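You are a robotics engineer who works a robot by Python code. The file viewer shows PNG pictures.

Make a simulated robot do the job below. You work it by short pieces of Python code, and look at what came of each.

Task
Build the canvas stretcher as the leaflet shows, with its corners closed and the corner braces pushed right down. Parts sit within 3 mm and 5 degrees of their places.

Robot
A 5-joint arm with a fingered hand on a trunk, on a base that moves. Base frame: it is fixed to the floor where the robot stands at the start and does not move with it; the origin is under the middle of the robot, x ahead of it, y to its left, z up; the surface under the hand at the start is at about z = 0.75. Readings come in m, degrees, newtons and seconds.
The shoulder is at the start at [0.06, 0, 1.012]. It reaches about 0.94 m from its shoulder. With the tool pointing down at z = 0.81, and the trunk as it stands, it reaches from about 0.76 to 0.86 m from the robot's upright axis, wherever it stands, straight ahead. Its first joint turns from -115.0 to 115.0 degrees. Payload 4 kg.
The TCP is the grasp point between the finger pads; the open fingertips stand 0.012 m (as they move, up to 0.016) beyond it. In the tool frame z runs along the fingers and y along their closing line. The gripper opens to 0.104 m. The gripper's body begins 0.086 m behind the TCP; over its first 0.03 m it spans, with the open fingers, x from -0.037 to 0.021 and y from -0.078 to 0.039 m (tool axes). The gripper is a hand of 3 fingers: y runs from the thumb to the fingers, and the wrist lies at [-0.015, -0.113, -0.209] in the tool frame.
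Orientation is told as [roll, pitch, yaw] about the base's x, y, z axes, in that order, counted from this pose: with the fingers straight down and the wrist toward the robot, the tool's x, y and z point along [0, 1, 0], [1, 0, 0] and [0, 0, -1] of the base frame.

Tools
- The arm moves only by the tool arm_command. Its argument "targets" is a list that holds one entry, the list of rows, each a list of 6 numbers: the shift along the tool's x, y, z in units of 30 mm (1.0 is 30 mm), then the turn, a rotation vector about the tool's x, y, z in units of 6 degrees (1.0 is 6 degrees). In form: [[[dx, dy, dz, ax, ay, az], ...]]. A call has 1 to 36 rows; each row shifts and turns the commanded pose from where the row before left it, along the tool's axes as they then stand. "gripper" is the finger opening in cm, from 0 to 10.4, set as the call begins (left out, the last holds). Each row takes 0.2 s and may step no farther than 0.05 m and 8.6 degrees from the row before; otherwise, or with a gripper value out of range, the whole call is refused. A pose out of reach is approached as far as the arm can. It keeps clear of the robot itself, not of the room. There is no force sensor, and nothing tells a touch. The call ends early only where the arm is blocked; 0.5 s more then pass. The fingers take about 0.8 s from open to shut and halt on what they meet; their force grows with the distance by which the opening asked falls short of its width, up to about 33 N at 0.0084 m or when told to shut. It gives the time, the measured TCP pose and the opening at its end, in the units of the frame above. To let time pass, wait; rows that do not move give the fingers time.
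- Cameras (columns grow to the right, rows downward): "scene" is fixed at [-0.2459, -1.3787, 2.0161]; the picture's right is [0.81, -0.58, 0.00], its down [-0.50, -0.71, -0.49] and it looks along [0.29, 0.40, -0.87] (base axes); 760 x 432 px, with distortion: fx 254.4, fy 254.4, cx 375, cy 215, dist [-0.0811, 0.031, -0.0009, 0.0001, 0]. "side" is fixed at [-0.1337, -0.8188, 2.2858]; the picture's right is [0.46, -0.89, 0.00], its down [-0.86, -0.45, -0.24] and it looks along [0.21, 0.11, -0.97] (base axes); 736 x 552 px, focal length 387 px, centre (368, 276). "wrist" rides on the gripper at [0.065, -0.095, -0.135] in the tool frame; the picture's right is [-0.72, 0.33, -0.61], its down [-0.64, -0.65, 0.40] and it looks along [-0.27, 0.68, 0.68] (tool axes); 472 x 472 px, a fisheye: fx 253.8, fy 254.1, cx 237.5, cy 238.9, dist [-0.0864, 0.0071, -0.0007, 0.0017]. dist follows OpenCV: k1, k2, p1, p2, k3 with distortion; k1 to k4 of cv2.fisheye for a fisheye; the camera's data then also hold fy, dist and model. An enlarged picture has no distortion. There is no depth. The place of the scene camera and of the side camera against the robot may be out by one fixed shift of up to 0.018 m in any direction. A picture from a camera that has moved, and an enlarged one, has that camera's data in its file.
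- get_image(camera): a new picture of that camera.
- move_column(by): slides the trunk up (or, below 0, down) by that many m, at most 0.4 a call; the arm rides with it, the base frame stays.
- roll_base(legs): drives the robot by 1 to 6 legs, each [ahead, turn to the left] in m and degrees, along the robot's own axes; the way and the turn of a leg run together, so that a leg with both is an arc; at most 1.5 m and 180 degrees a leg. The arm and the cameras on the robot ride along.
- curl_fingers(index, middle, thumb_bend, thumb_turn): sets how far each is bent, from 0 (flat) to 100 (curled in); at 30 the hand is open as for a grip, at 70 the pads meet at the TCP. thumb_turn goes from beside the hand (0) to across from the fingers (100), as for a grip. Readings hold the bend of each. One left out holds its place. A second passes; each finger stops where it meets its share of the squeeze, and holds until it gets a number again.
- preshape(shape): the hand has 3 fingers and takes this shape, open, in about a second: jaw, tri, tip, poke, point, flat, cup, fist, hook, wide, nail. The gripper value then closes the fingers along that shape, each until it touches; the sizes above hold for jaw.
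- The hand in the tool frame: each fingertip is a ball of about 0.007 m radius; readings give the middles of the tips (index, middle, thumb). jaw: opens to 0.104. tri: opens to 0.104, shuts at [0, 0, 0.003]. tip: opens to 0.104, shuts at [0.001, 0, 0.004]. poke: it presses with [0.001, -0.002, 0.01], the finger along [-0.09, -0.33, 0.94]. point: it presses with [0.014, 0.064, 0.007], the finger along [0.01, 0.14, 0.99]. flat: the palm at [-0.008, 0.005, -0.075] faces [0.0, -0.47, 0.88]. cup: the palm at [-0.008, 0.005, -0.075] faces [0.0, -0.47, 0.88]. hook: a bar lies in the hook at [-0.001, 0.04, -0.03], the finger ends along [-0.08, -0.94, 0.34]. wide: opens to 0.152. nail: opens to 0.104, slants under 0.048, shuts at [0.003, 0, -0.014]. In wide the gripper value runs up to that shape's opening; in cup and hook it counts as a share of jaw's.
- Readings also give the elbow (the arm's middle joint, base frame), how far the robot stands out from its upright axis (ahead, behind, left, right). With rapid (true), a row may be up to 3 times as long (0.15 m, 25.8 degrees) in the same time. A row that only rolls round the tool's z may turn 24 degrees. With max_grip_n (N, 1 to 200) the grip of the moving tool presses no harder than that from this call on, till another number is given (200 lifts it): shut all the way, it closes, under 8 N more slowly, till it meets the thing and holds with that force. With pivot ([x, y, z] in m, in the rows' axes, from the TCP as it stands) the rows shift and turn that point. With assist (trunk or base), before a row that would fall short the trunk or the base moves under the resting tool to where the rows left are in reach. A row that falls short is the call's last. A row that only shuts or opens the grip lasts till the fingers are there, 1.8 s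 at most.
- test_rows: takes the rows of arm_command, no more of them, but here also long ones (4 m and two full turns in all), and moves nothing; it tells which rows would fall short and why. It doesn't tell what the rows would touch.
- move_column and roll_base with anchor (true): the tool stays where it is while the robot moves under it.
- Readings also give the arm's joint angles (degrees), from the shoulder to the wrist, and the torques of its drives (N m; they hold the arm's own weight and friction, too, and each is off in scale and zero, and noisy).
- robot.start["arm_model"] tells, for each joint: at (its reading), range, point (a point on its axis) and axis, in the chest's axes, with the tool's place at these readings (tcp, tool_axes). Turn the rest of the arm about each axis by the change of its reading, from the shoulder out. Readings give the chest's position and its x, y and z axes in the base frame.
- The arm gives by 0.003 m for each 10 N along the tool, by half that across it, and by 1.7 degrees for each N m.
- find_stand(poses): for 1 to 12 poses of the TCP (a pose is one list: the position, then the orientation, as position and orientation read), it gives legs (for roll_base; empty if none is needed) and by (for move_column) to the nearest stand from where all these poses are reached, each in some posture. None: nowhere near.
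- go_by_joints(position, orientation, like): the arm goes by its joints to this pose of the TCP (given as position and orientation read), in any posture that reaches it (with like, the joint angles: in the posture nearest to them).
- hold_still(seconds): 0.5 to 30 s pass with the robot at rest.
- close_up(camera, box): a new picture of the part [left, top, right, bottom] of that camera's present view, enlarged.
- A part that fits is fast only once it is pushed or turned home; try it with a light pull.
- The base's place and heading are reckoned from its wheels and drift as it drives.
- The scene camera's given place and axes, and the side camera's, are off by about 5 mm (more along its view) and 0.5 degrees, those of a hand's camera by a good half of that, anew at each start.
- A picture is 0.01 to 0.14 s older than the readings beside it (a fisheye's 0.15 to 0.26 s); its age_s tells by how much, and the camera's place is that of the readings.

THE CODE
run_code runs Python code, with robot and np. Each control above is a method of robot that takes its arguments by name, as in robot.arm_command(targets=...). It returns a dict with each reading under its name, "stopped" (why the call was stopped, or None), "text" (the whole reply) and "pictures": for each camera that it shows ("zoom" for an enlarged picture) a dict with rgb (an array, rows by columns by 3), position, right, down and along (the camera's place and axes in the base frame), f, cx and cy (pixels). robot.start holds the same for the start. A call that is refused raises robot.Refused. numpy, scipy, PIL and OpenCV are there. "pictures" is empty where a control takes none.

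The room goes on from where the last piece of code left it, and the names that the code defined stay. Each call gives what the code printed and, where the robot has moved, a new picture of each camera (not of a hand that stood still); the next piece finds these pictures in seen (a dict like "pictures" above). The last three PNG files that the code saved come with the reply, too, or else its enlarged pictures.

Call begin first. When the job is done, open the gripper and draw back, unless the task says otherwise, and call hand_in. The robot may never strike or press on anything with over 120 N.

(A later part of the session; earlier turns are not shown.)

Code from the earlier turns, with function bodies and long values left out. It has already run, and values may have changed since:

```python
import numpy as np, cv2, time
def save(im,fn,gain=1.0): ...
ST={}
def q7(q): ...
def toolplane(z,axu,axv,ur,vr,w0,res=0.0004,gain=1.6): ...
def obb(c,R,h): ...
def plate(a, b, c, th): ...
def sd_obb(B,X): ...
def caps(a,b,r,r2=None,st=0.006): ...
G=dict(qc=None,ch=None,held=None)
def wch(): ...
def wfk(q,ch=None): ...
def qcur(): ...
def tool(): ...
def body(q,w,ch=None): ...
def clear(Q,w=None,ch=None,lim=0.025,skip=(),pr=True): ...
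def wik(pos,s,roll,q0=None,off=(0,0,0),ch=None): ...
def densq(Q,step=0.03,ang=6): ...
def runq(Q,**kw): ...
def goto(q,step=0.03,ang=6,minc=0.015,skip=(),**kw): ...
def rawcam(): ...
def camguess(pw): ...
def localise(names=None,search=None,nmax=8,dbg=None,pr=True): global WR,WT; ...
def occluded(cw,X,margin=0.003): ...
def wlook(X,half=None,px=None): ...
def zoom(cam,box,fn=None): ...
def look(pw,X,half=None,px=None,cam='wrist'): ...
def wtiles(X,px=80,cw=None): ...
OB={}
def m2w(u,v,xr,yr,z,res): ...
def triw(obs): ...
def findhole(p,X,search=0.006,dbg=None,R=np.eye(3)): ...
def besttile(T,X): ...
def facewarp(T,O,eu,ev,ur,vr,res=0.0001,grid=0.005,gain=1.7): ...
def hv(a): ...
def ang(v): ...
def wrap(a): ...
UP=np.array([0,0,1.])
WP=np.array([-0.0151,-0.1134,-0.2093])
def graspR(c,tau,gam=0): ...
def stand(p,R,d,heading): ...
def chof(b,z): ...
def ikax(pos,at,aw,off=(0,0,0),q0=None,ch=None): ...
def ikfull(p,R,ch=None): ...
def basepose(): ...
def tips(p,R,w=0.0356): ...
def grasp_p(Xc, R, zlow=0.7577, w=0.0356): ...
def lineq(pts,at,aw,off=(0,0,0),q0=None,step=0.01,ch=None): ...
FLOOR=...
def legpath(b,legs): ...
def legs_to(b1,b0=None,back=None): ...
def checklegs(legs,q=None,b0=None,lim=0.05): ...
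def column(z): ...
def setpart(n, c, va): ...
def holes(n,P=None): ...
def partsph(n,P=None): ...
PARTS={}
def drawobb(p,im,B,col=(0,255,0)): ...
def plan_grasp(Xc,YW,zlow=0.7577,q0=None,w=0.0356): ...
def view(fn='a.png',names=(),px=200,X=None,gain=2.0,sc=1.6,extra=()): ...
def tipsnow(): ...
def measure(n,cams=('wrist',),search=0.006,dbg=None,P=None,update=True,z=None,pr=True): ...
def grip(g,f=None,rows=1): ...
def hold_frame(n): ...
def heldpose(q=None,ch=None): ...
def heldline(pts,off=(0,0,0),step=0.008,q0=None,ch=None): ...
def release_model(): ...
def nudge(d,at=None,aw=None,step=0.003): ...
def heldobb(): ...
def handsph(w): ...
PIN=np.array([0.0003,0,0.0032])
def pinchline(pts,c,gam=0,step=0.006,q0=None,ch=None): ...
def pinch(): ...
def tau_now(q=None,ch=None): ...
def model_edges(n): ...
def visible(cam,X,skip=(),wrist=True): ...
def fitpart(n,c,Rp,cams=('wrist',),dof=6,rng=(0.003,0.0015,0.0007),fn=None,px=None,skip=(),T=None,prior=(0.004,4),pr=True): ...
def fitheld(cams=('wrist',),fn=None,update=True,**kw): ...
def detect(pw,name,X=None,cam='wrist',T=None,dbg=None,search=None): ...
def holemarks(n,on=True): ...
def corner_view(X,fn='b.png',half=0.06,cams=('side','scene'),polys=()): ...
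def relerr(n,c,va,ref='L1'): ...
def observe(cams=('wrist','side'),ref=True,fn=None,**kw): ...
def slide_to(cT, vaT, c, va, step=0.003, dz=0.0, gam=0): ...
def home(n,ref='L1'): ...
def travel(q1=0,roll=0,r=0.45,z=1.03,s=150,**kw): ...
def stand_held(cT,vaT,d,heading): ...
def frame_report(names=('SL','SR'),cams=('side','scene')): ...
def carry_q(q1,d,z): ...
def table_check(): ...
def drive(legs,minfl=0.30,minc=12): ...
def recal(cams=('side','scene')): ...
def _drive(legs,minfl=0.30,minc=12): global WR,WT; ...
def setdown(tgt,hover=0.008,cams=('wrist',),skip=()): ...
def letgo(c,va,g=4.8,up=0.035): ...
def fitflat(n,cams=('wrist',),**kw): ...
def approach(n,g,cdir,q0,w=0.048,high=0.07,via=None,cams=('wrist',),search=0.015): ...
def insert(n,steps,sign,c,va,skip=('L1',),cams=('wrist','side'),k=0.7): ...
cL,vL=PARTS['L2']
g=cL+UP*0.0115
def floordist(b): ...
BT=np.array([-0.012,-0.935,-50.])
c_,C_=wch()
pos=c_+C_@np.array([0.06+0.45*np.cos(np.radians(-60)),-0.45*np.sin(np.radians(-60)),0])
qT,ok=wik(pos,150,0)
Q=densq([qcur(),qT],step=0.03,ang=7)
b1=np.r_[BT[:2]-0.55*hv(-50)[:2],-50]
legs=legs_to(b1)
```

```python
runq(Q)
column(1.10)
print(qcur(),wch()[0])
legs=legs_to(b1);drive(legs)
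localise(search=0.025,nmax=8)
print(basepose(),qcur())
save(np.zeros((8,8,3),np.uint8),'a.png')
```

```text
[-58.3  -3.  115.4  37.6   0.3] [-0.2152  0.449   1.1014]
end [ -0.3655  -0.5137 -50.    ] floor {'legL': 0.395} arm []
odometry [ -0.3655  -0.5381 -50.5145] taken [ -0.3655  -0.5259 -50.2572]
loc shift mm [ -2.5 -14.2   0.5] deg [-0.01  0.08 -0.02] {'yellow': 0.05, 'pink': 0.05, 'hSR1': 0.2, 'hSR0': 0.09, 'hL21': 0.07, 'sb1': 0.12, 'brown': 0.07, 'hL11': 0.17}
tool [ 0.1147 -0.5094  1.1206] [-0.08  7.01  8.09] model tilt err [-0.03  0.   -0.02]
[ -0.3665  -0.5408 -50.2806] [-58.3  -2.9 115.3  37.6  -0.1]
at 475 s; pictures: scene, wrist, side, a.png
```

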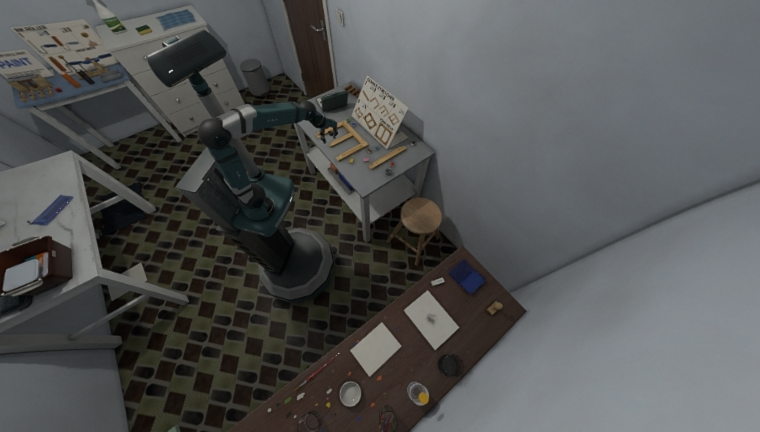

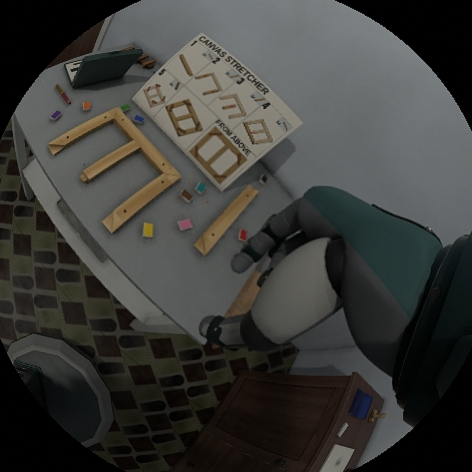

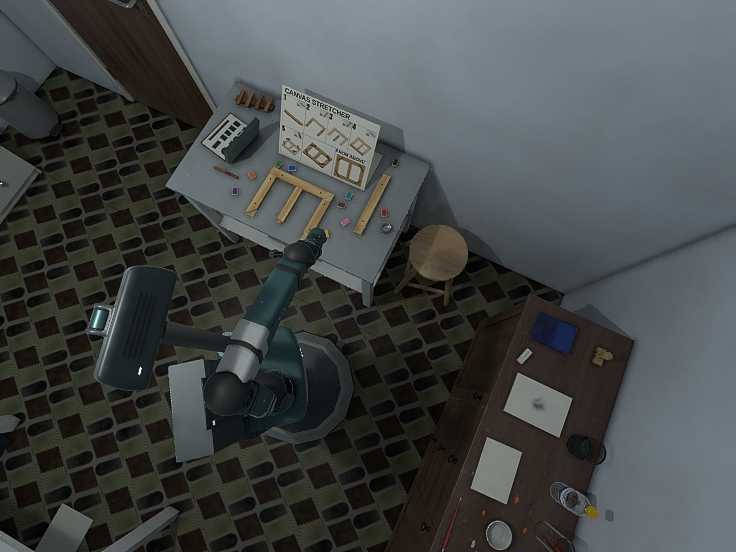

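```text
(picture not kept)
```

```python
q=qcur().copy();q[0]=-97;q[4]=-30
Q=densq([qcur(),q],step=0.035,ang=7);clear(Q,w=0.046,lim=0.08);runq(Q)
localise(search=0.02,nmax=6,pr=False);b=basepose();print(b)
dv=BT[:2]-b[:2];h=ang(dv);L=np.linalg.norm(dv);print(h,L)
legs=[[0,float(wrap(h-b[2]))],[float(L-0.10),0]]
drive(legs)
localise(search=0.02,nmax=8);print(basepose(),floordist(basepose()))
save(np.zeros((8,8,3),np.uint8),'a.png')
```

```text
clear: []
[ -0.3677  -0.5397 -50.2106]
-48.02398849599968 0.5317811610908632
end [ -0.0789  -0.8607 -48.024 ] floor {'legR': 0.339, 'dresser': 0.418} arm []
odometry [ -0.0738  -0.8617 -47.9325] taken [ -0.0763  -0.8612 -47.9783]
loc shift mm [ 2.7 -6.4  0.6] deg [0.01 0.03 0.06] {'yellow': 0.06, 'pink': 0.02, 'hL21': 0.1, 'hSR1': 0.08, 'red': 0.02, 'brown': 0.05, 'hSR0': 0.02, 'so2': 0.03}
tool [ 0.2627 -0.5756  1.1189] [-14.55  10.14  73.09] model tilt err [ 0.1  -0.04  0.03]
[ -0.0721  -0.8667 -47.8937] [('legR', 0.337), ('dresser', 0.411), ('st1', 0.422)]
at 482 s; pictures: scene, wrist, side, a.png
```

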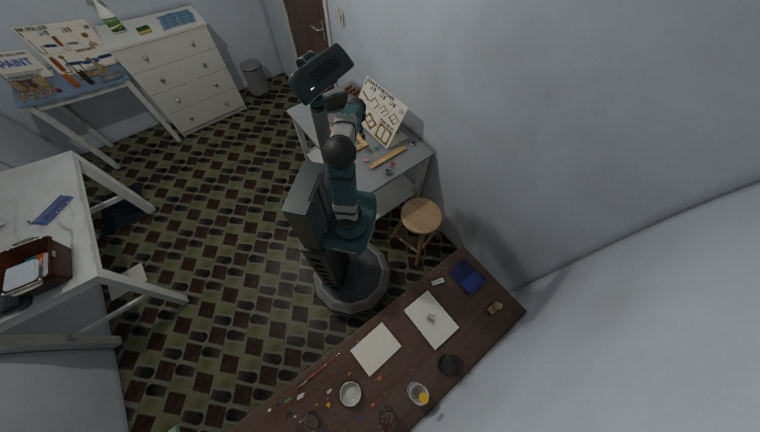

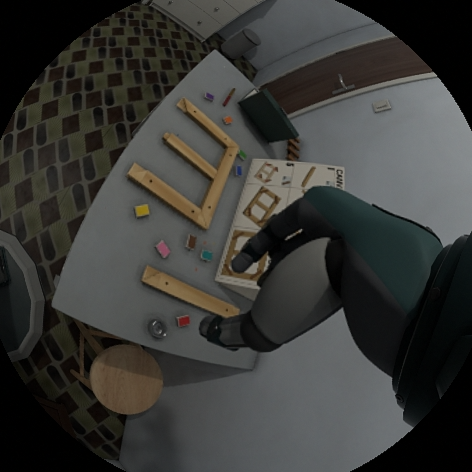

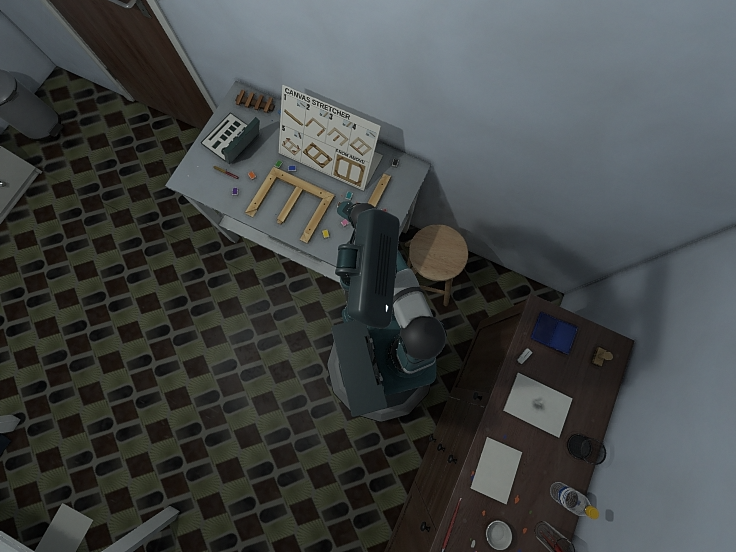

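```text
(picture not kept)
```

```python
b=basepose()
for L in (0.05,0.07,0.085):
    bb=np.r_[b[:2]+L*hv(b[2])[:2],b[2]];ch=chof(bb,1.1)
    q,ok=ikax(g,[0,1,0],hv(vL+180),off=PIN,q0=np.array([-95,60,100,-40,-60.]),ch=ch)
    R_=wfk(q,ch)[1];print(L,floordist(bb),q,ok,'tau',np.degrees(np.arcsin(-R_[2,0])))
drive([[0.082,0]])
localise(search=0.015,nmax=8);print(basepose(),floordist(basepose()))
q,ok=ikax(g,[0,1,0],hv(vL+180),off=PIN,q0=np.array([-95,60,100,-40,-60.]));print(q,ok,tau_now(q))
measure('L2',cams=('wrist',))
save(np.zeros((8,8,3),np.uint8),'a.png')
```

```text
0.05 [('legR', 0.337), ('dresser', 0.373), ('st1', 0.4)] [-91.7388  62.4726 102.1206 -48.3864 -68.2286] True tau 56.43116938572092
0.07 [('legR', 0.339), ('dresser', 0.358), ('st1', 0.392)] [-93.3477  61.0551 101.4769 -43.0514 -64.7857] True tau 51.961289474690666
0.085 [('legR', 0.341), ('dresser', 0.347), ('st1', 0.387)] [-94.556   60.2897 100.7982 -39.5106 -62.4074] True tau 49.03020259496649
end [ -0.0171  -0.9275 -47.8937] floor {'legR': 0.336, 'st1': 0.388, 'dresser': 0.349} arm []
odometry [ -0.0203  -0.9276 -47.9561] taken [ -0.0187  -0.9276 -47.9249]
loc shift mm [0.1 0.9 0.7] deg [ 0.03 -0.01 -0.02] {'pink': 0.08, 'yellow': 0.02, 'hL21': 0.08, 'red': 0.01, 'hSR1': 0.08, 'brown': 0.07, 'so2': 0.02, 'hSR0': 0.04}
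tool [ 0.3183 -0.6367  1.1188] [-14.51  10.15  73.1 ] model tilt err [ 0.1  -0.    0.06]
[ -0.0166  -0.9279 -47.8899] [('legR', 0.341), ('dresser', 0.349), ('st1', 0.388)]
[-94.3614  60.7389 100.747  -40.2315 -62.7734] True 49.47203060251054
L2 [('wrist', array([ 0.5841, -0.5165]))]
L2 [('wrist', array([ 0.3961, -0.522 ]))]
L2 centre [ 0.4901 -0.5192] va -88.31 spacing 188.07
at 484 s; pictures: scene, wrist, side, a.png
```

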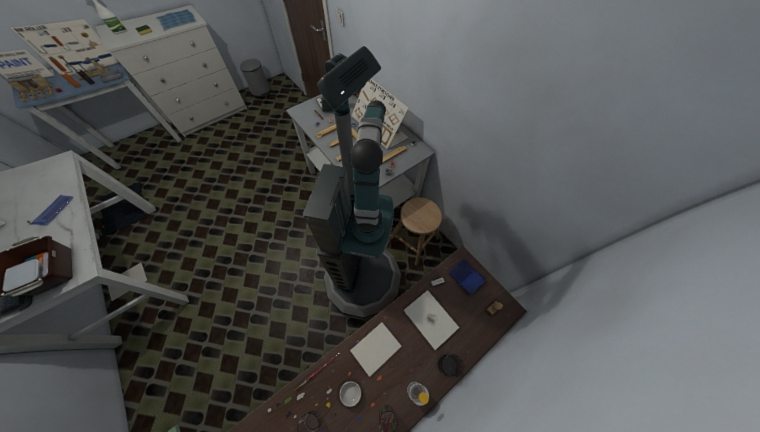

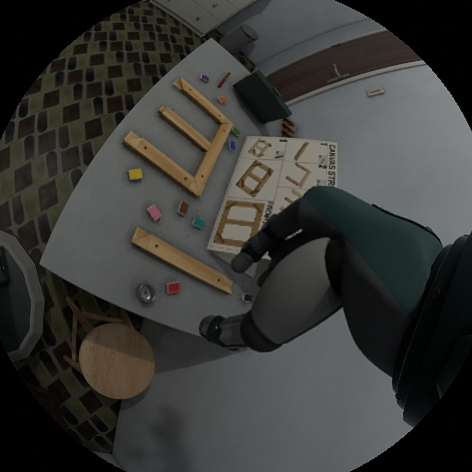

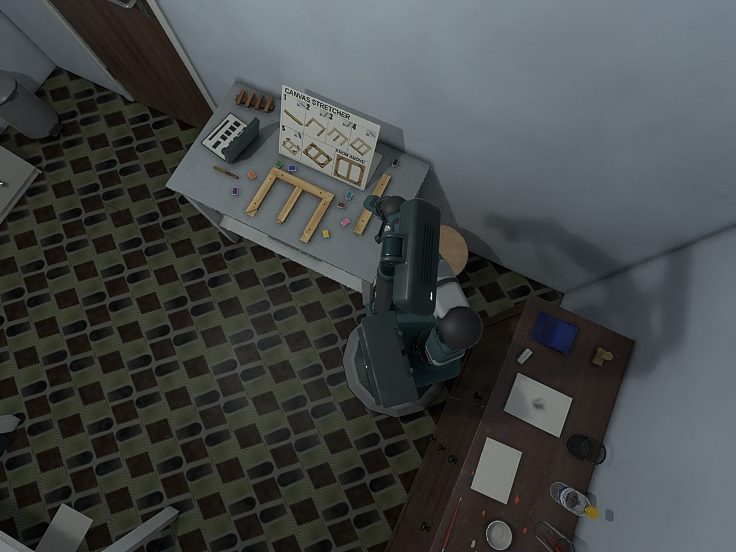

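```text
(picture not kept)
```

```python
cL,vL=PARTS['L2'];g=cL+UP*0.011;cd=wrap(vL+180)
qp,ok=ikax(g+UP*0.09+np.array([-0.03,-0.02,0]),[0,1,0],hv(cd),off=PIN,q0=q);print(qp,ok,tau_now(qp))
Q1=densq([qcur(),qp],step=0.018,ang=6);L=clear(Q1,w=0.046,lim=0.08)
assert not L or L[0][0]>25
runq(Q1);localise(search=0.012,nmax=6)
Q=pinchline([g+UP*0.04],cd,step=0.008);L=clear(Q,w=0.046);runq(Q)
localise(nmax=6);measure('L2');fitflat('L2');print(PARTS['L2'],pinch())
view('a.png',names=('L2','red','cup','pink'),px=260,X=g)
```

```text
[-95.045   44.1267 113.9435 -35.677  -61.428 ] True 47.858435805883246
clear: [(76.1, 'L2', 'index', 22)]
loc shift mm [ 0.7  0.6 -0.3] deg [0.   0.06 0.06] {'red': 0.04, 'pink': 0.04, 'hL21': 0.04, 'yellow': 0.04, 'so2': 0.05, 'brown': 0.04}
tool [ 0.4584 -0.5386  0.8538] [-47.74   0.05  91.7 ] model tilt err [-0.05  0.11  0.01]
clear: []
loc shift mm [-2.3  0.5 -0.6] deg [ 0.11  0.02 -0.1 ] {'hL21': 0.02, 'red': 0.01, 'pink': 0.02, 'so2': 0.06, 'so1': 0.04, 'hSR0': 0.08}
tool [ 0.4888 -0.5199  0.802 ] [-49.2   -0.05  91.51] model tilt err [ 0.04  0.21 -0.07]
L2 []
L2 [('wrist', array([ 0.3961, -0.5221]))]
fit L2 [ 0.4901 -0.5194  0.75  ] va -88.31 pitch(u down) 0.00 roll(v up) 0.00 n 296 inl 0.99
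(array([ 0.4901, -0.5194,  0.75  ]), -88.30677313772473) [ 0.491  -0.5198  0.7997]
at 492 s; pictures: scene, wrist, side, a.png
```

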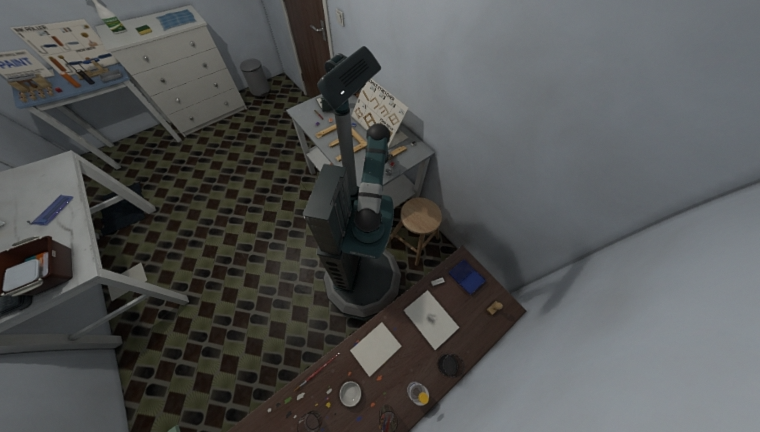

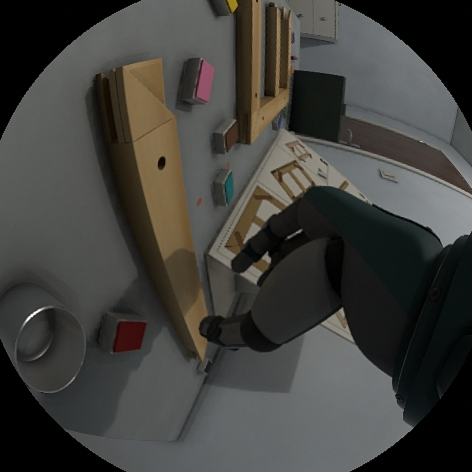

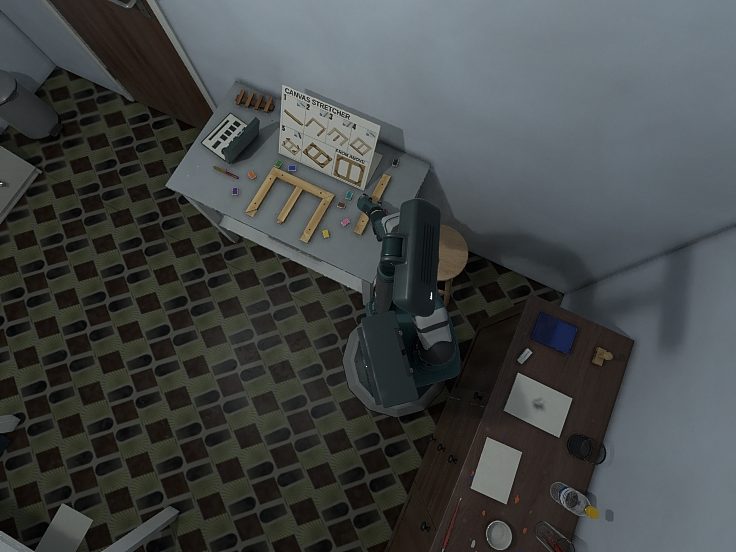

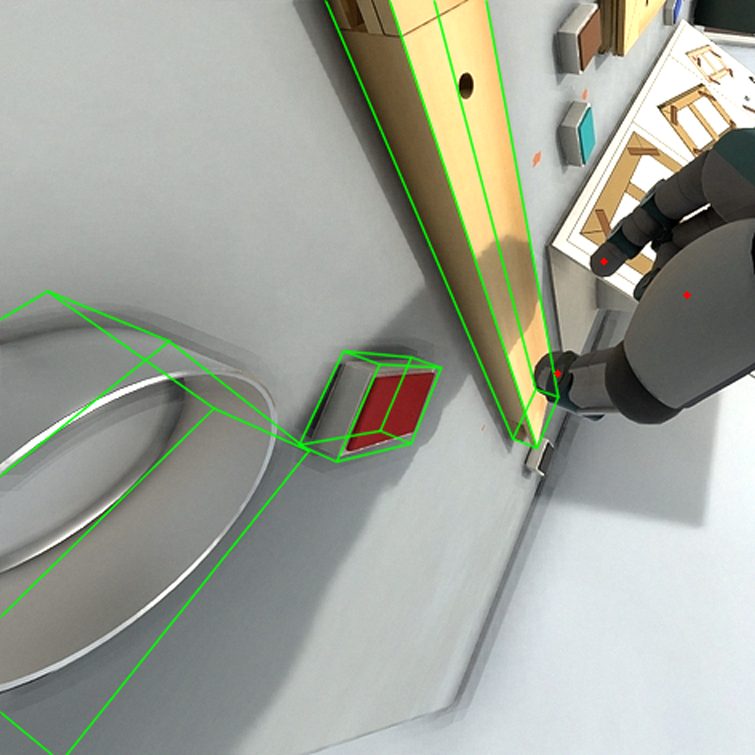

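```python
cL,vL=PARTS['L2'];g=cL+UP*0.011+hv(vL+180)*0.002;cd=wrap(vL+180)
Q=pinchline([g+UP*0.025,g+UP*0.001],cd,step=0.005);L=clear(Q,w=0.046,lim=0.04);assert L[0][0]>1
runq(Q);localise(nmax=5,pr=False);e=g-pinch();print(e*1000,tipsnow())
view('a.png',names=('L2','red'),px=200,X=g)
```

```text
clear: [(3.2, 'L2', 'thumb', 7), (4.4, 'table', 'thumb', 8), (4.8, 'table', 'index', 8), (6.0, 'red', 'thumb', 8), (7.2, 'L2', 'index', 8), (16.5, 'L2', 'middle', 8), (34.2, 'table', 'middle', 8), (34.9, 'table', 'cam', 8), (36.6, 'L2', 'palm', 8)]
[ 0.9449 -0.1122 -1.8254] [[ 0.4891 -0.4884  0.7625]
 [ 0.4566 -0.5218  0.8029]
 [ 0.4901 -0.5461  0.7633]]
at 495 s; pictures: scene, wrist, side, a.png
```

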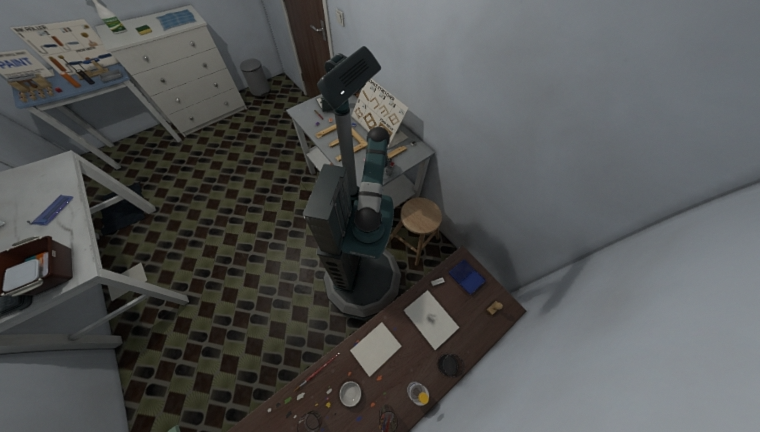

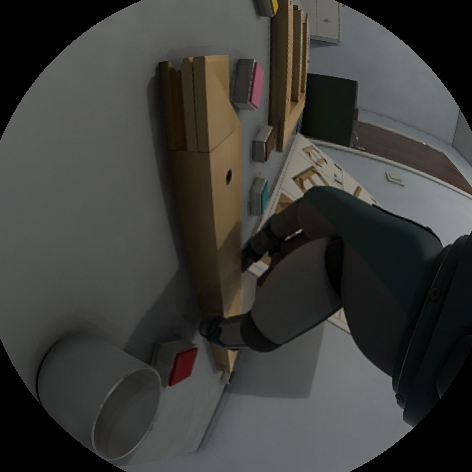

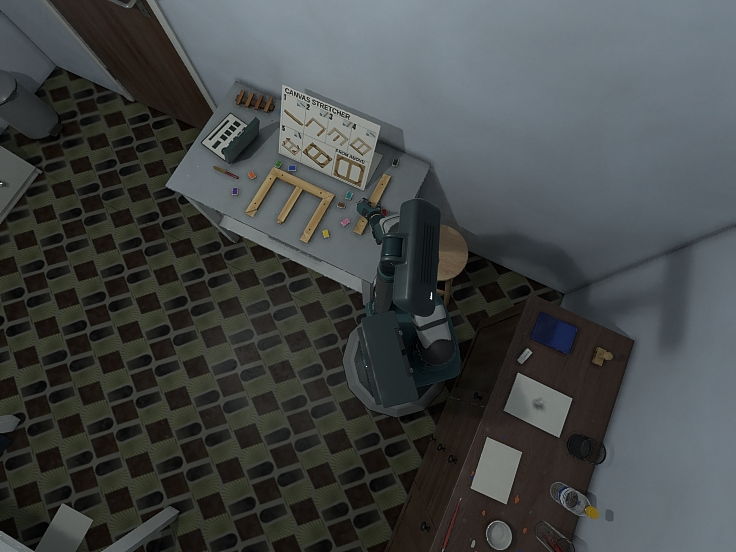

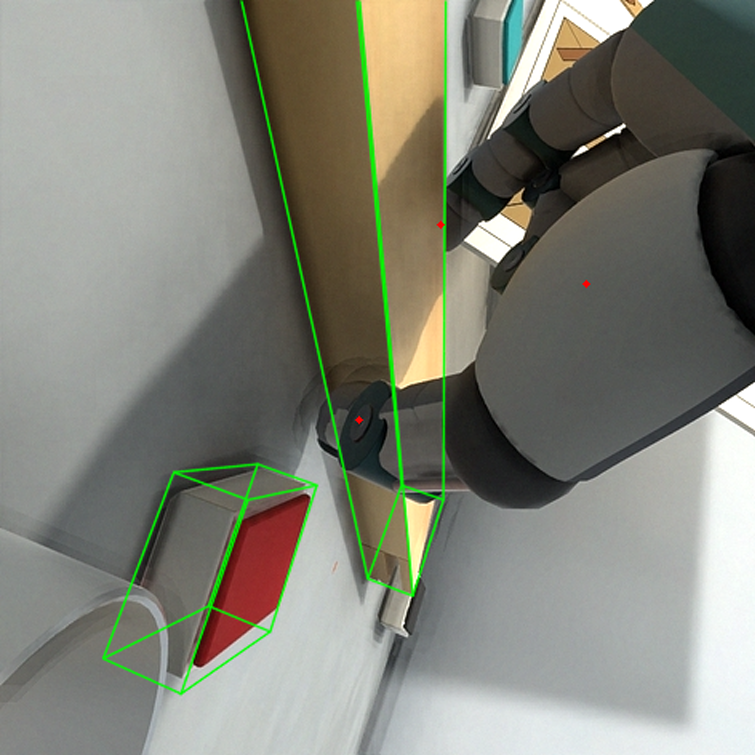

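```python
nudge(np.array([0.0007,-0.0012,-0.002]));localise(nmax=5,pr=False);print(tipsnow())
holemarks('L2',False)
grip(0,11)
localise(nmax=5,pr=False);fitflat('L2');print(tipsnow())
hold_frame('L2');print(G['hp'])
c0=PARTS['L2'][0]
runq(heldline([c0+UP*0.006],step=0.003))
localise(nmax=5,pr=False);c,Rp=fitheld(('wrist',))
view('a.png',px=260,X=c,extra=[heldobb()])
```

```text
[[ 0.4891 -0.49    0.7612]
 [ 0.4564 -0.5231  0.8016]
 [ 0.4901 -0.5477  0.7624]]
grip 0.0311 [[0.0021, 0.0216, 0.0023], [-0.0079, -0.003, -0.0524], [0.0001, -0.0221, 0.0027]] [59.0, 96.0, 58.0, 100.0]
fit L2 [ 0.4875 -0.5175  0.75  ] va -88.26 pitch(u down) 0.00 roll(v up) 0.00 n 205 inl 0.67
[[ 0.4887 -0.4979  0.7618]
 [ 0.4496 -0.5239  0.8059]
 [ 0.4894 -0.541   0.7622]]
[0.0102 0.0015 0.0097]
fit L2 [ 0.4895 -0.5166  0.7562] va -88.27 pitch(u down) -1.01 roll(v up) -3.47 n 249 inl 0.99
at 499 s; pictures: scene, wrist, side, a.png
```

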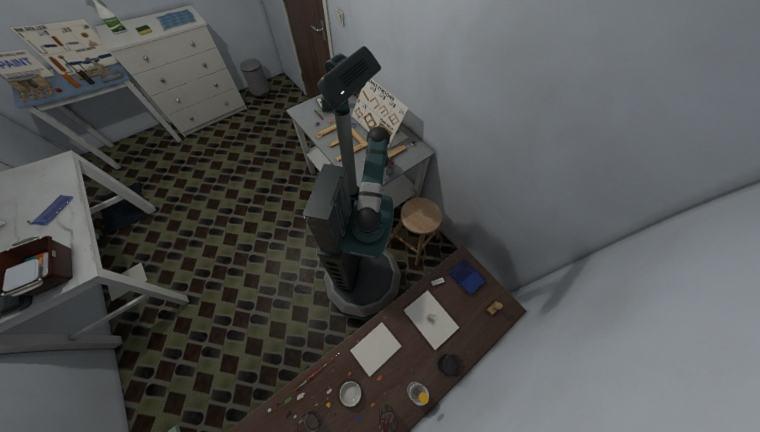

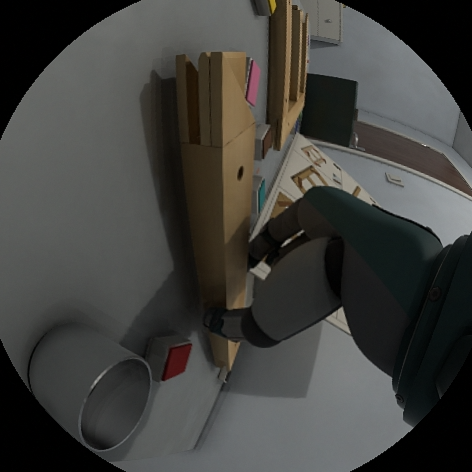

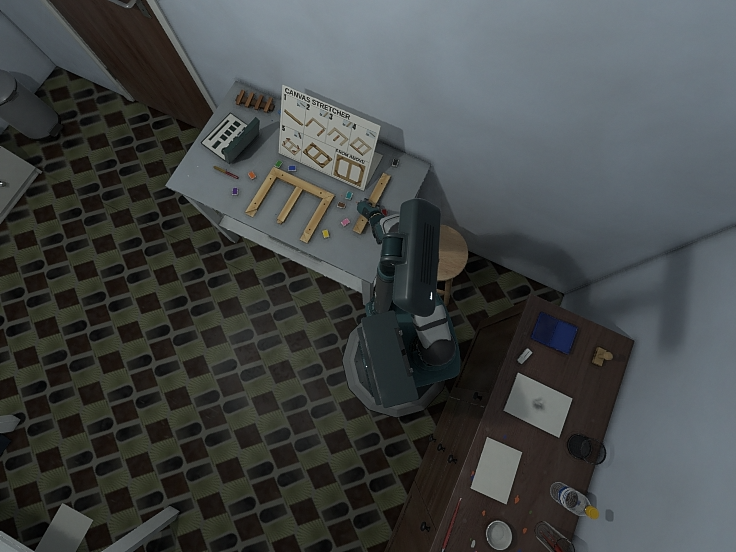

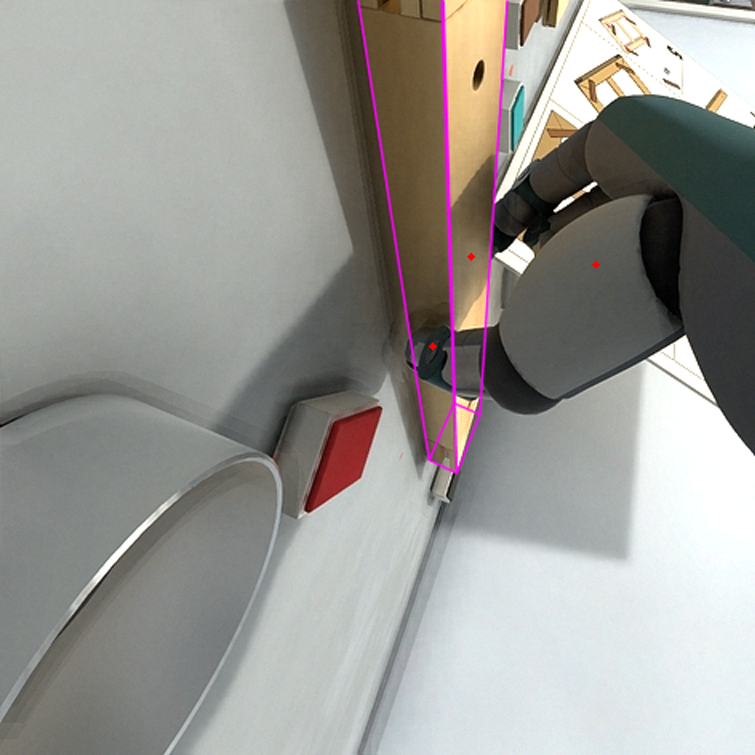

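```python
runq(heldline([c0+UP*0.02,c0+UP*0.05+np.array([0,-0.005,0])],step=0.005))
localise(nmax=5,pr=False);c,Rp=fitheld(('wrist',))
print(G['hR'],G['hp'],qcur())
print(ST['gripper_width'],ST['fingertips'])
view('a.png',px=260,X=c,extra=[heldobb()])
```

```text
fit L2 [ 0.4879 -0.5224  0.7999] va -86.35 pitch(u down) -0.15 roll(v up) 0.01 n 250 inl 0.98
[[ 0.6343  0.0521 -0.7713]
 [ 0.0028 -0.9979 -0.065 ]
 [-0.7731  0.0391 -0.6331]] [0.0086 0.0018 0.0097] [-94.4441  52.5654 105.2838 -34.8293 -66.6977]
0.0307 [[0.0, 0.021, 0.0033], [-0.0074, -0.0026, -0.0586], [0.0004, -0.0214, 0.0028]]
at 502 s; pictures: scene, wrist, side, a.png
```

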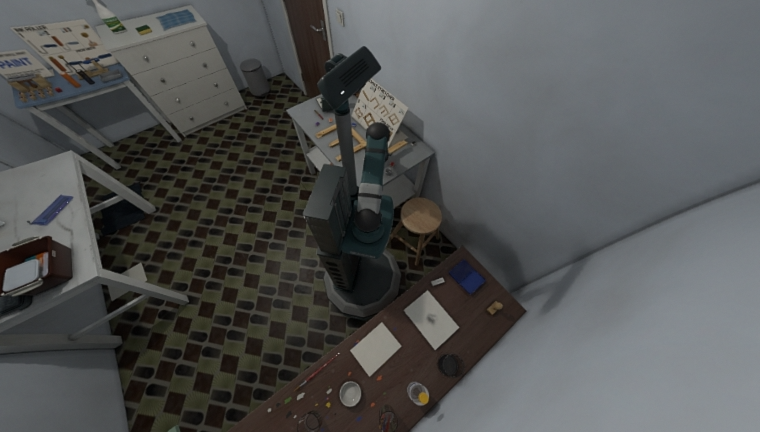

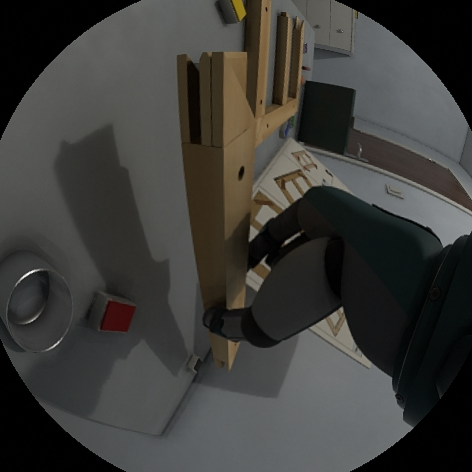

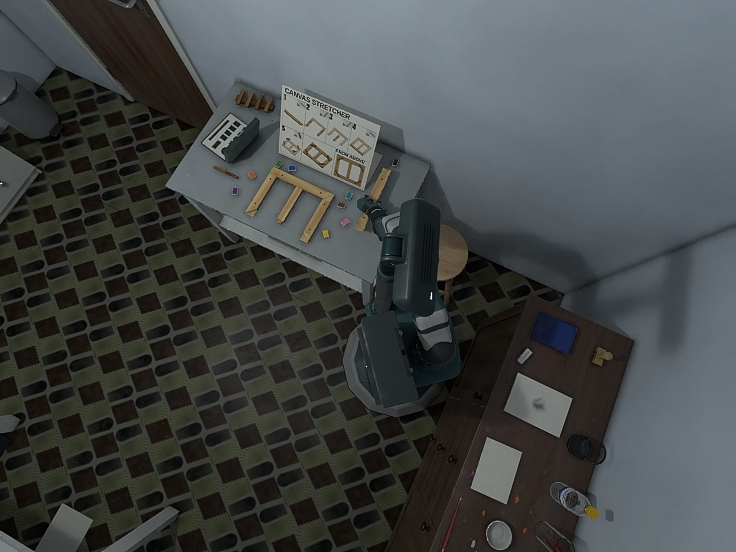

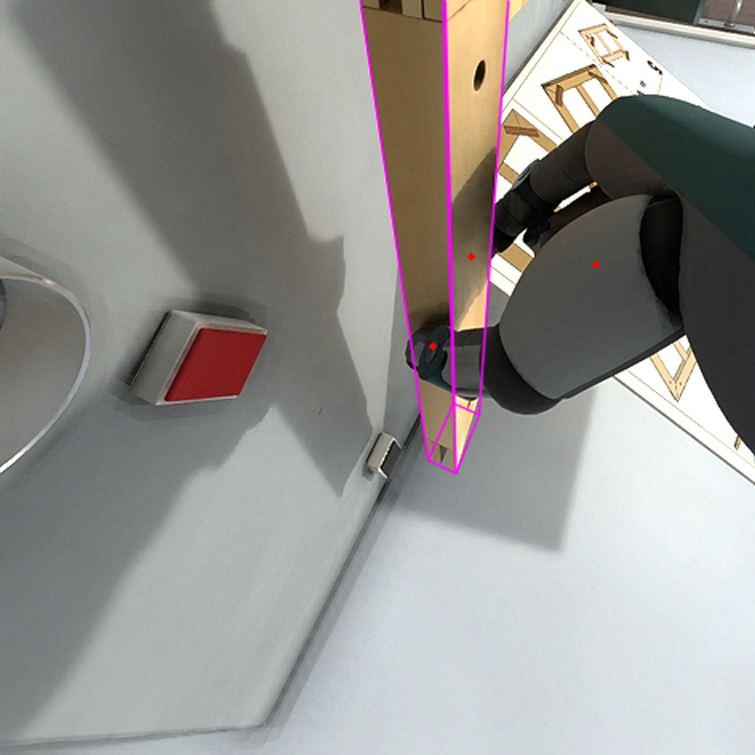

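```python
qc=carry_q(qcur()[0],0.35,0.92);print(qc,heldpose(qc)[0])
Q=densq([qcur(),qc],step=0.008,ang=3);L=clear(Q,lim=0.08);assert not L or L[0][0]>15
runq(Q)
localise(nmax=6,search=0.012);c,Rp=fitheld(('wrist',))
hc,hva=home('L2');print(hc,hva)
cT=hc-hv(PARTS['L1'][1])*0.040
for d in (0.5,0.55,0.6):
    b,p_,R_=stand_held(cT,hva,d,-90);print(d,b,floordist(b))
view('a.png',px=260,X=c,extra=[heldobb()])
```

```text
[-94.4441  26.7927 131.9071 -35.6799 -66.6977] [ 0.4119 -0.6026  0.907 ]
clear: [(42.5, 'leaflet', 'held', 0), (44.1, 'red', 'held', 0), (45.2, 'red', 'thumb', 0), (49.5, 'table', 'held', 0), (51.9, 'table', 'index', 0), (52.2, 'pink', 'held', 0), (54.4, 'table', 'thumb', 0), (59.4, 'leafbase', 'held', 0), (64.5, 'cup', 'held', 0), (68.1, 'leaflet', 'index', 0), (71.3, 'red', 'index', 0), (71.9, 'leafbase', 'index', 0), (73.4, 'cup', 'thumb', 0), (78.4, 'teal', 'index', 0)]
loc shift mm [-1.3 -1.1  0.3] deg [ 0.08  0.1  -0.01] {'red': 0.02, 'pink': 0.01, 'so2': 0.02, 'hSL0': 0.3, 'hSL1': 0.14, 'sb3': 0.17}
tool [ 0.4097 -0.6044  0.9202] [-50.51   3.75  93.8 ] model tilt err [-0.12 -0.03  0.01]
fit L2 [ 0.4115 -0.6031  0.9073] va -86.30 pitch(u down) -0.56 roll(v up) -0.04 n 246 inl 0.98
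[ 0.2221 -0.2121  0.75  ] -179.02121462273857
0.5 [ -0.2693   0.3637 -90.    ] [('legL', 0.436), ('under', 0.551), ('desk', 0.931)]
0.55 [ -0.3037   0.4    -90.    ] [('legL', 0.475), ('under', 0.591), ('desk', 0.896)]
0.6 [ -0.3381   0.4363 -90.    ] [('legL', 0.516), ('under', 0.633), ('desk', 0.862)]
at 507 s; pictures: scene, wrist, side, a.png
```

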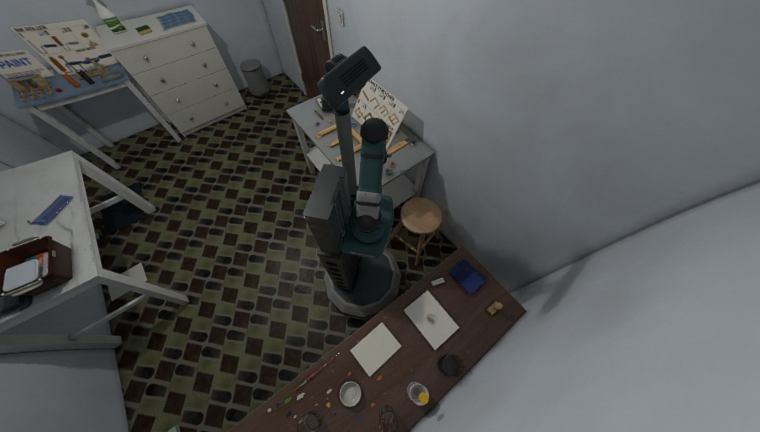

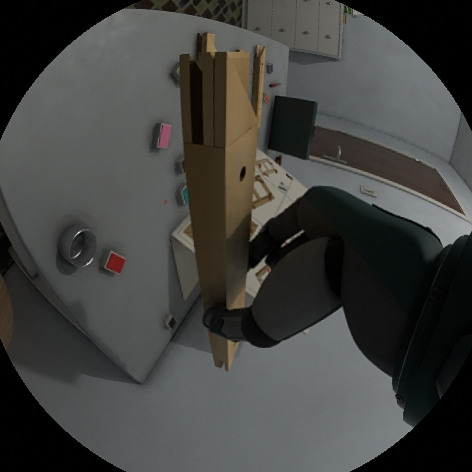

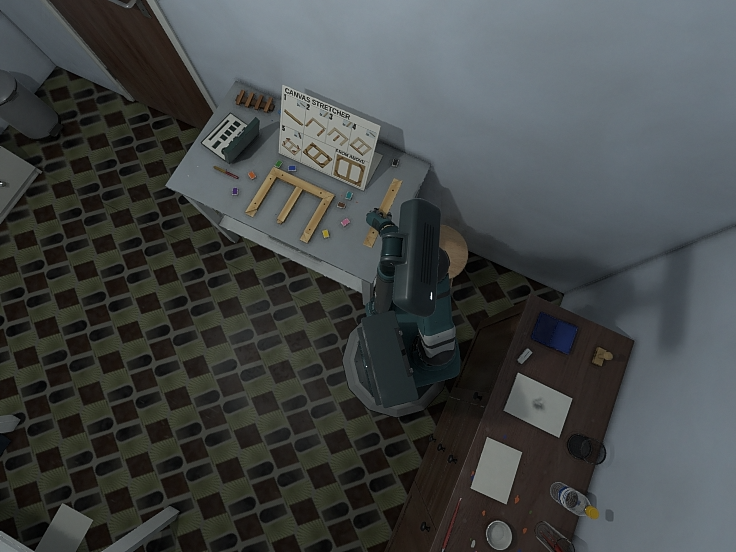

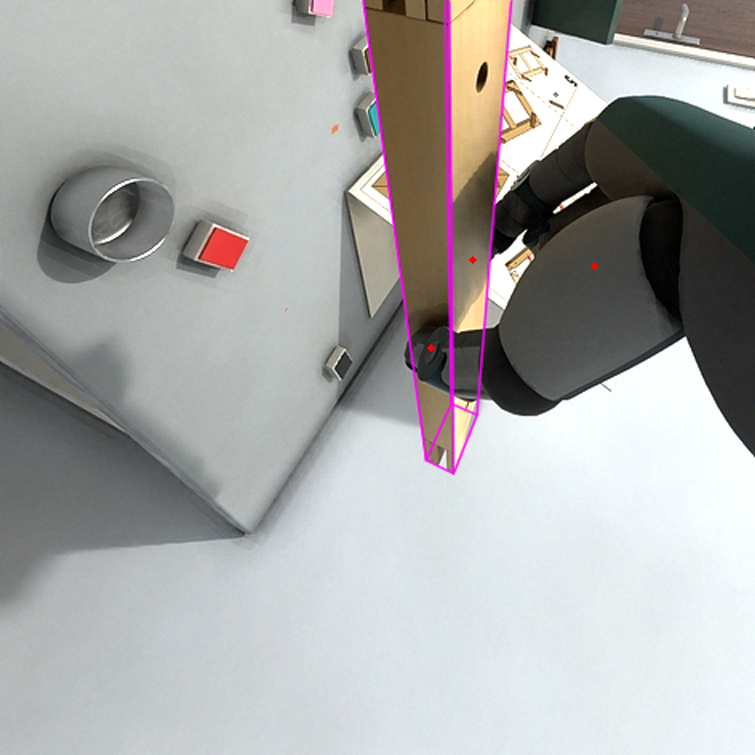

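```python
drive([[-0.43,0]])
localise(search=0.02,nmax=6);c,Rp=fitheld(('wrist',));print(basepose(),ST['gripper_width'])
view('a.png',px=260,X=c,extra=[heldobb()])
```

```text
end [ -0.3041  -0.6083 -47.9375] floor {'legR': 0.335, 'st1': 0.387, 'dresser': 0.349} arm []
odometry [ -0.3008  -0.6103 -48.6073] taken [ -0.3024  -0.6093 -48.2724]
loc shift mm [ 0.8 -1.8  0. ] deg [-0.06  0.08 -0.53] {'yellow': 0.07, 'pink': 0.1, 'hSR1': 0.05, 'sb1': 0.03, 'hSR0': 0.17, 'sb2': 0.08}
tool [ 0.1297 -0.2907  0.9202] [-50.55   3.79  92.97] model tilt err [ 0.02 -0.    0.02]
fit L2 [ 0.1316 -0.2894  0.9072] va -87.21 pitch(u down) -0.50 roll(v up) -0.22 n 245 inl 0.95
[ -0.3018  -0.6073 -48.7385] 0.0307
at 510 s; pictures: scene, wrist, side, a.png
```

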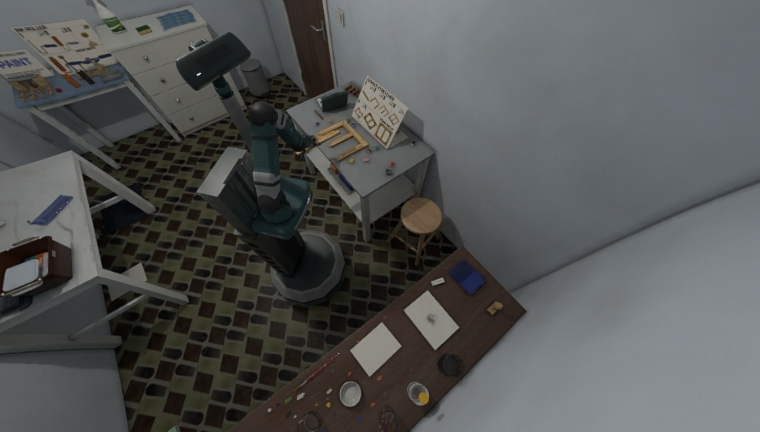

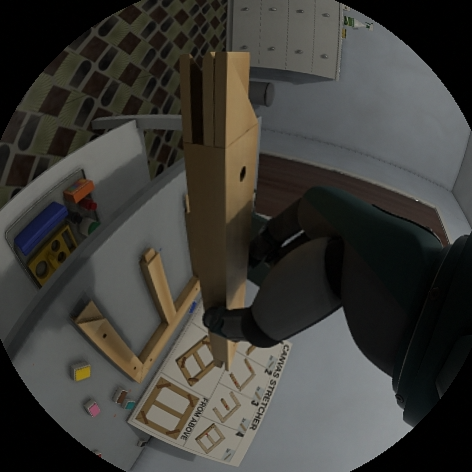

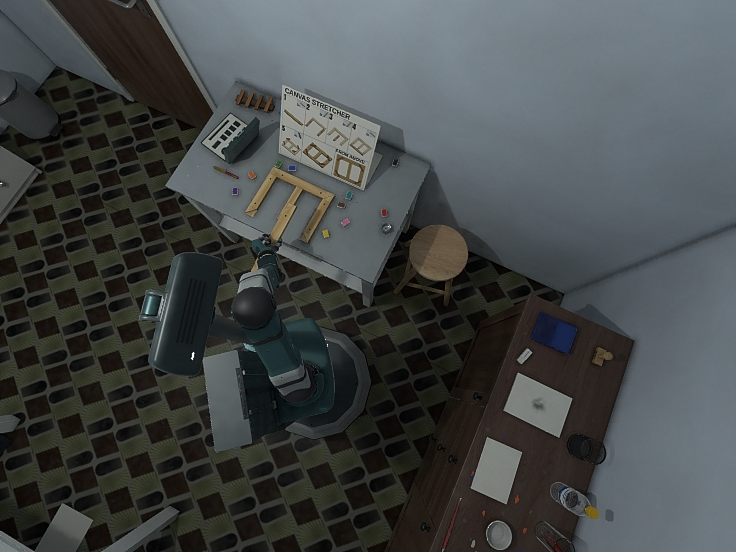

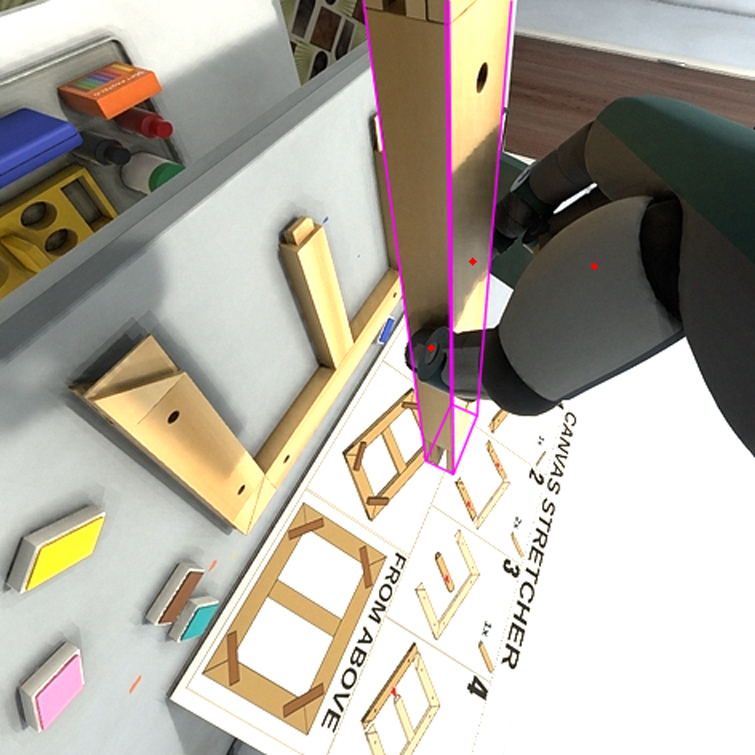

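```python
q=qcur().copy();q[0]=-70
Q=densq([qcur(),q],step=0.012,ang=3);L=clear(Q,lim=0.08);runq(Q)
bL,p_,R_=stand_held(cT,hva,0.53,-90);print(bL)
legs=legs_to(bL,back=True);print(legs)
drive(legs)
localise(search=0.03,nmax=6);c,Rp=fitheld(('wrist',));print(basepose(),ST['gripper_width'])
view('a.png',px=260,X=c,extra=[heldobb()])
```

```text
clear: []
[ -0.2895   0.3854 -90.    ]
[[0.0, -41.97178666660102], [-0.9927778080358911, 0.0], [0.0, 0.7102992768948013]]
end [ -0.2895   0.3854 -90.    ] floor {} arm []
odometry [ -0.3127   0.3777 -88.5064] taken [ -0.3011   0.3816 -89.2532]
loc shift mm [-2.3 -1.4 -1.1] deg [0.04 0.04 0.2 ] {'purple': 0.08, 'orange': 0.04, 'sr': 0.12, 'hSL0': 0.34, 'hSL1': 0.09, 'sb1': 0.17}
tool [0.1921 0.1199 0.9201] [-50.49   3.82  28.45] model tilt err [ 0.02 -0.05  0.12]
fit L2 [0.1945 0.1192 0.9072] va -152.05 pitch(u down) -1.97 roll(v up) 0.12 n 238 inl 0.96
[ -0.3039   0.3781 -88.9641] 0.0316
at 522 s; pictures: scene, wrist, side, a.png
```

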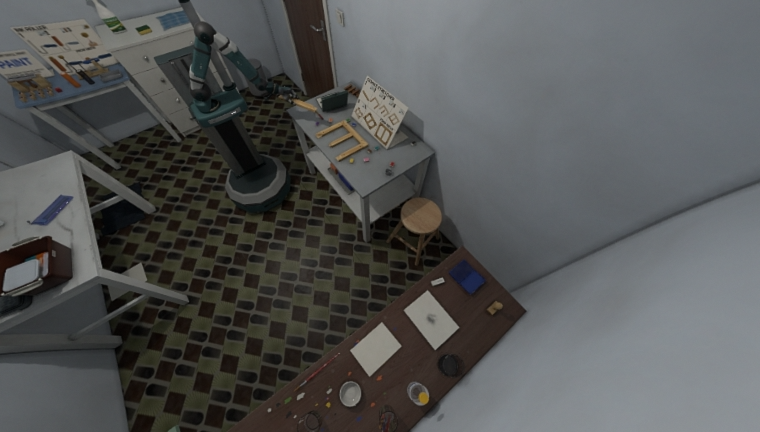

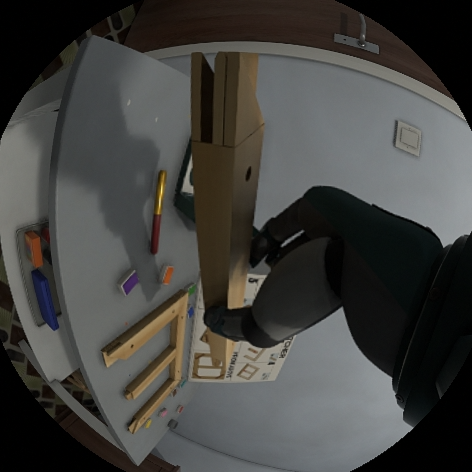

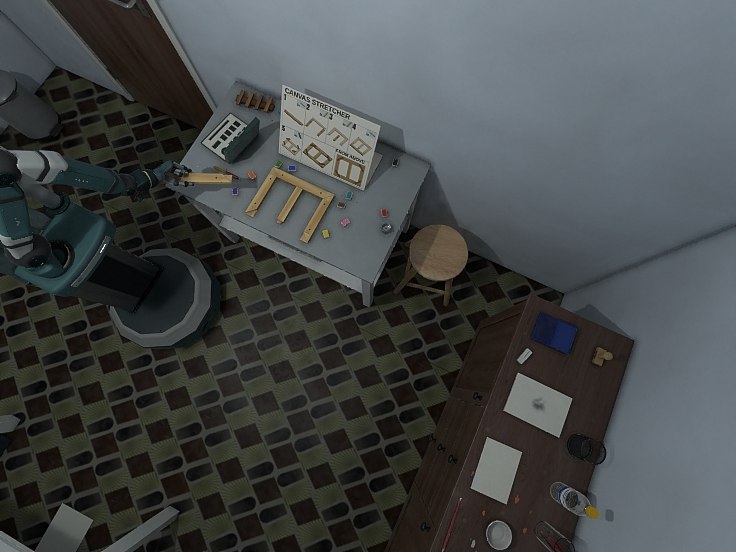

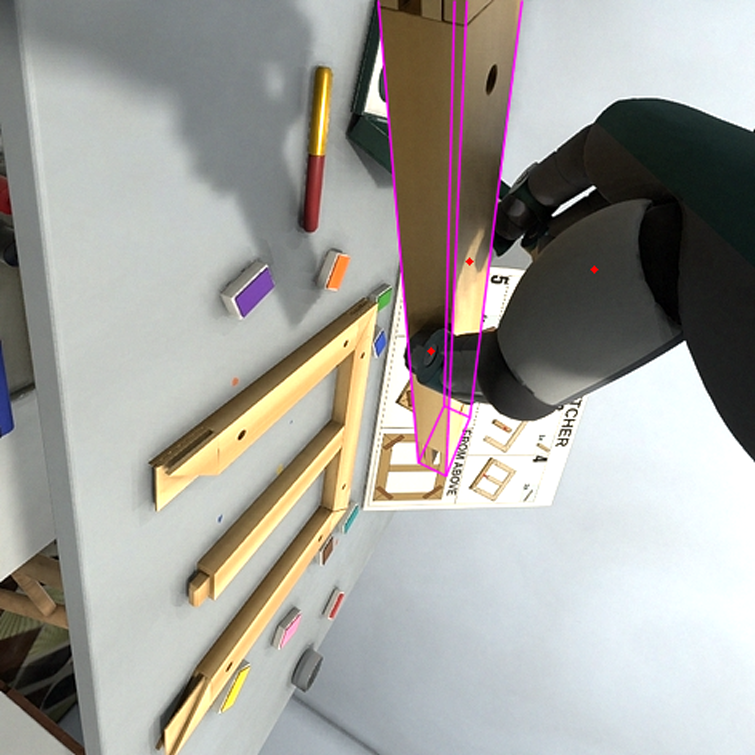

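```python
cT=hc-hv(PARTS['L1'][1])*0.042
qh,ok=ikax(cT+UP*0.06,G['hR'][:,2],UP,off=G['hp'],q0=qcur());ch_,Rh=heldpose(qh);print(qh,ok,ch_,ang(Rh[:,1]),hva,tau_now(qh))
Q=densq([qcur(),qh],step=0.009,ang=3);L=clear(Q,lim=0.08);assert not L or L[0][0]>20
runq(Q);localise(search=0.015,nmax=6);c,Rp=fitheld(('wrist','side'));relerr('L2',c,ang(Rp[:,1]))
view('a.png',px=260,X=c,extra=[heldobb()])
```

```text
[-43.4401  57.9256  89.8474 -26.141  -68.3319] True [ 0.1801 -0.2129  0.81  ] -177.8400534583694 -179.02121462273857 52.30340137264995
clear: [(42.4, 'SR', 'held', 42), (43.2, 'SL', 'held', 42), (50.8, 'CB', 'index', 42), (51.3, 'CB', 'held', 42), (60.0, 'table', 'held', 42), (62.0, 'table', 'index', 42), (66.0, 'table', 'thumb', 42), (75.7, 'CB', 'middle', 42), (79.2, 'SL', 'index', 31)]
loc shift mm [-0.5 -0.6 -1. ] deg [-0.    0.06 -0.03] {'sr': 0.03, 'sb1': 0.0, 'hSL1': 0.21, 'hL10': 0.18}
tool [ 0.1779 -0.2115  0.8237] [-52.75   3.6    2.56] model tilt err [-0.29 -0.13  0.21]
fit L2 [ 0.1804 -0.2135  0.8108] va -177.61 pitch(u down) -0.64 roll(v up) -0.33 n 411 inl 0.94
  L2 gap 41.71  lat(+right) centre 0.68 tip 0.68 tail 0.68  yaw 1.41
at 532 s; pictures: scene, wrist, side, a.png
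```

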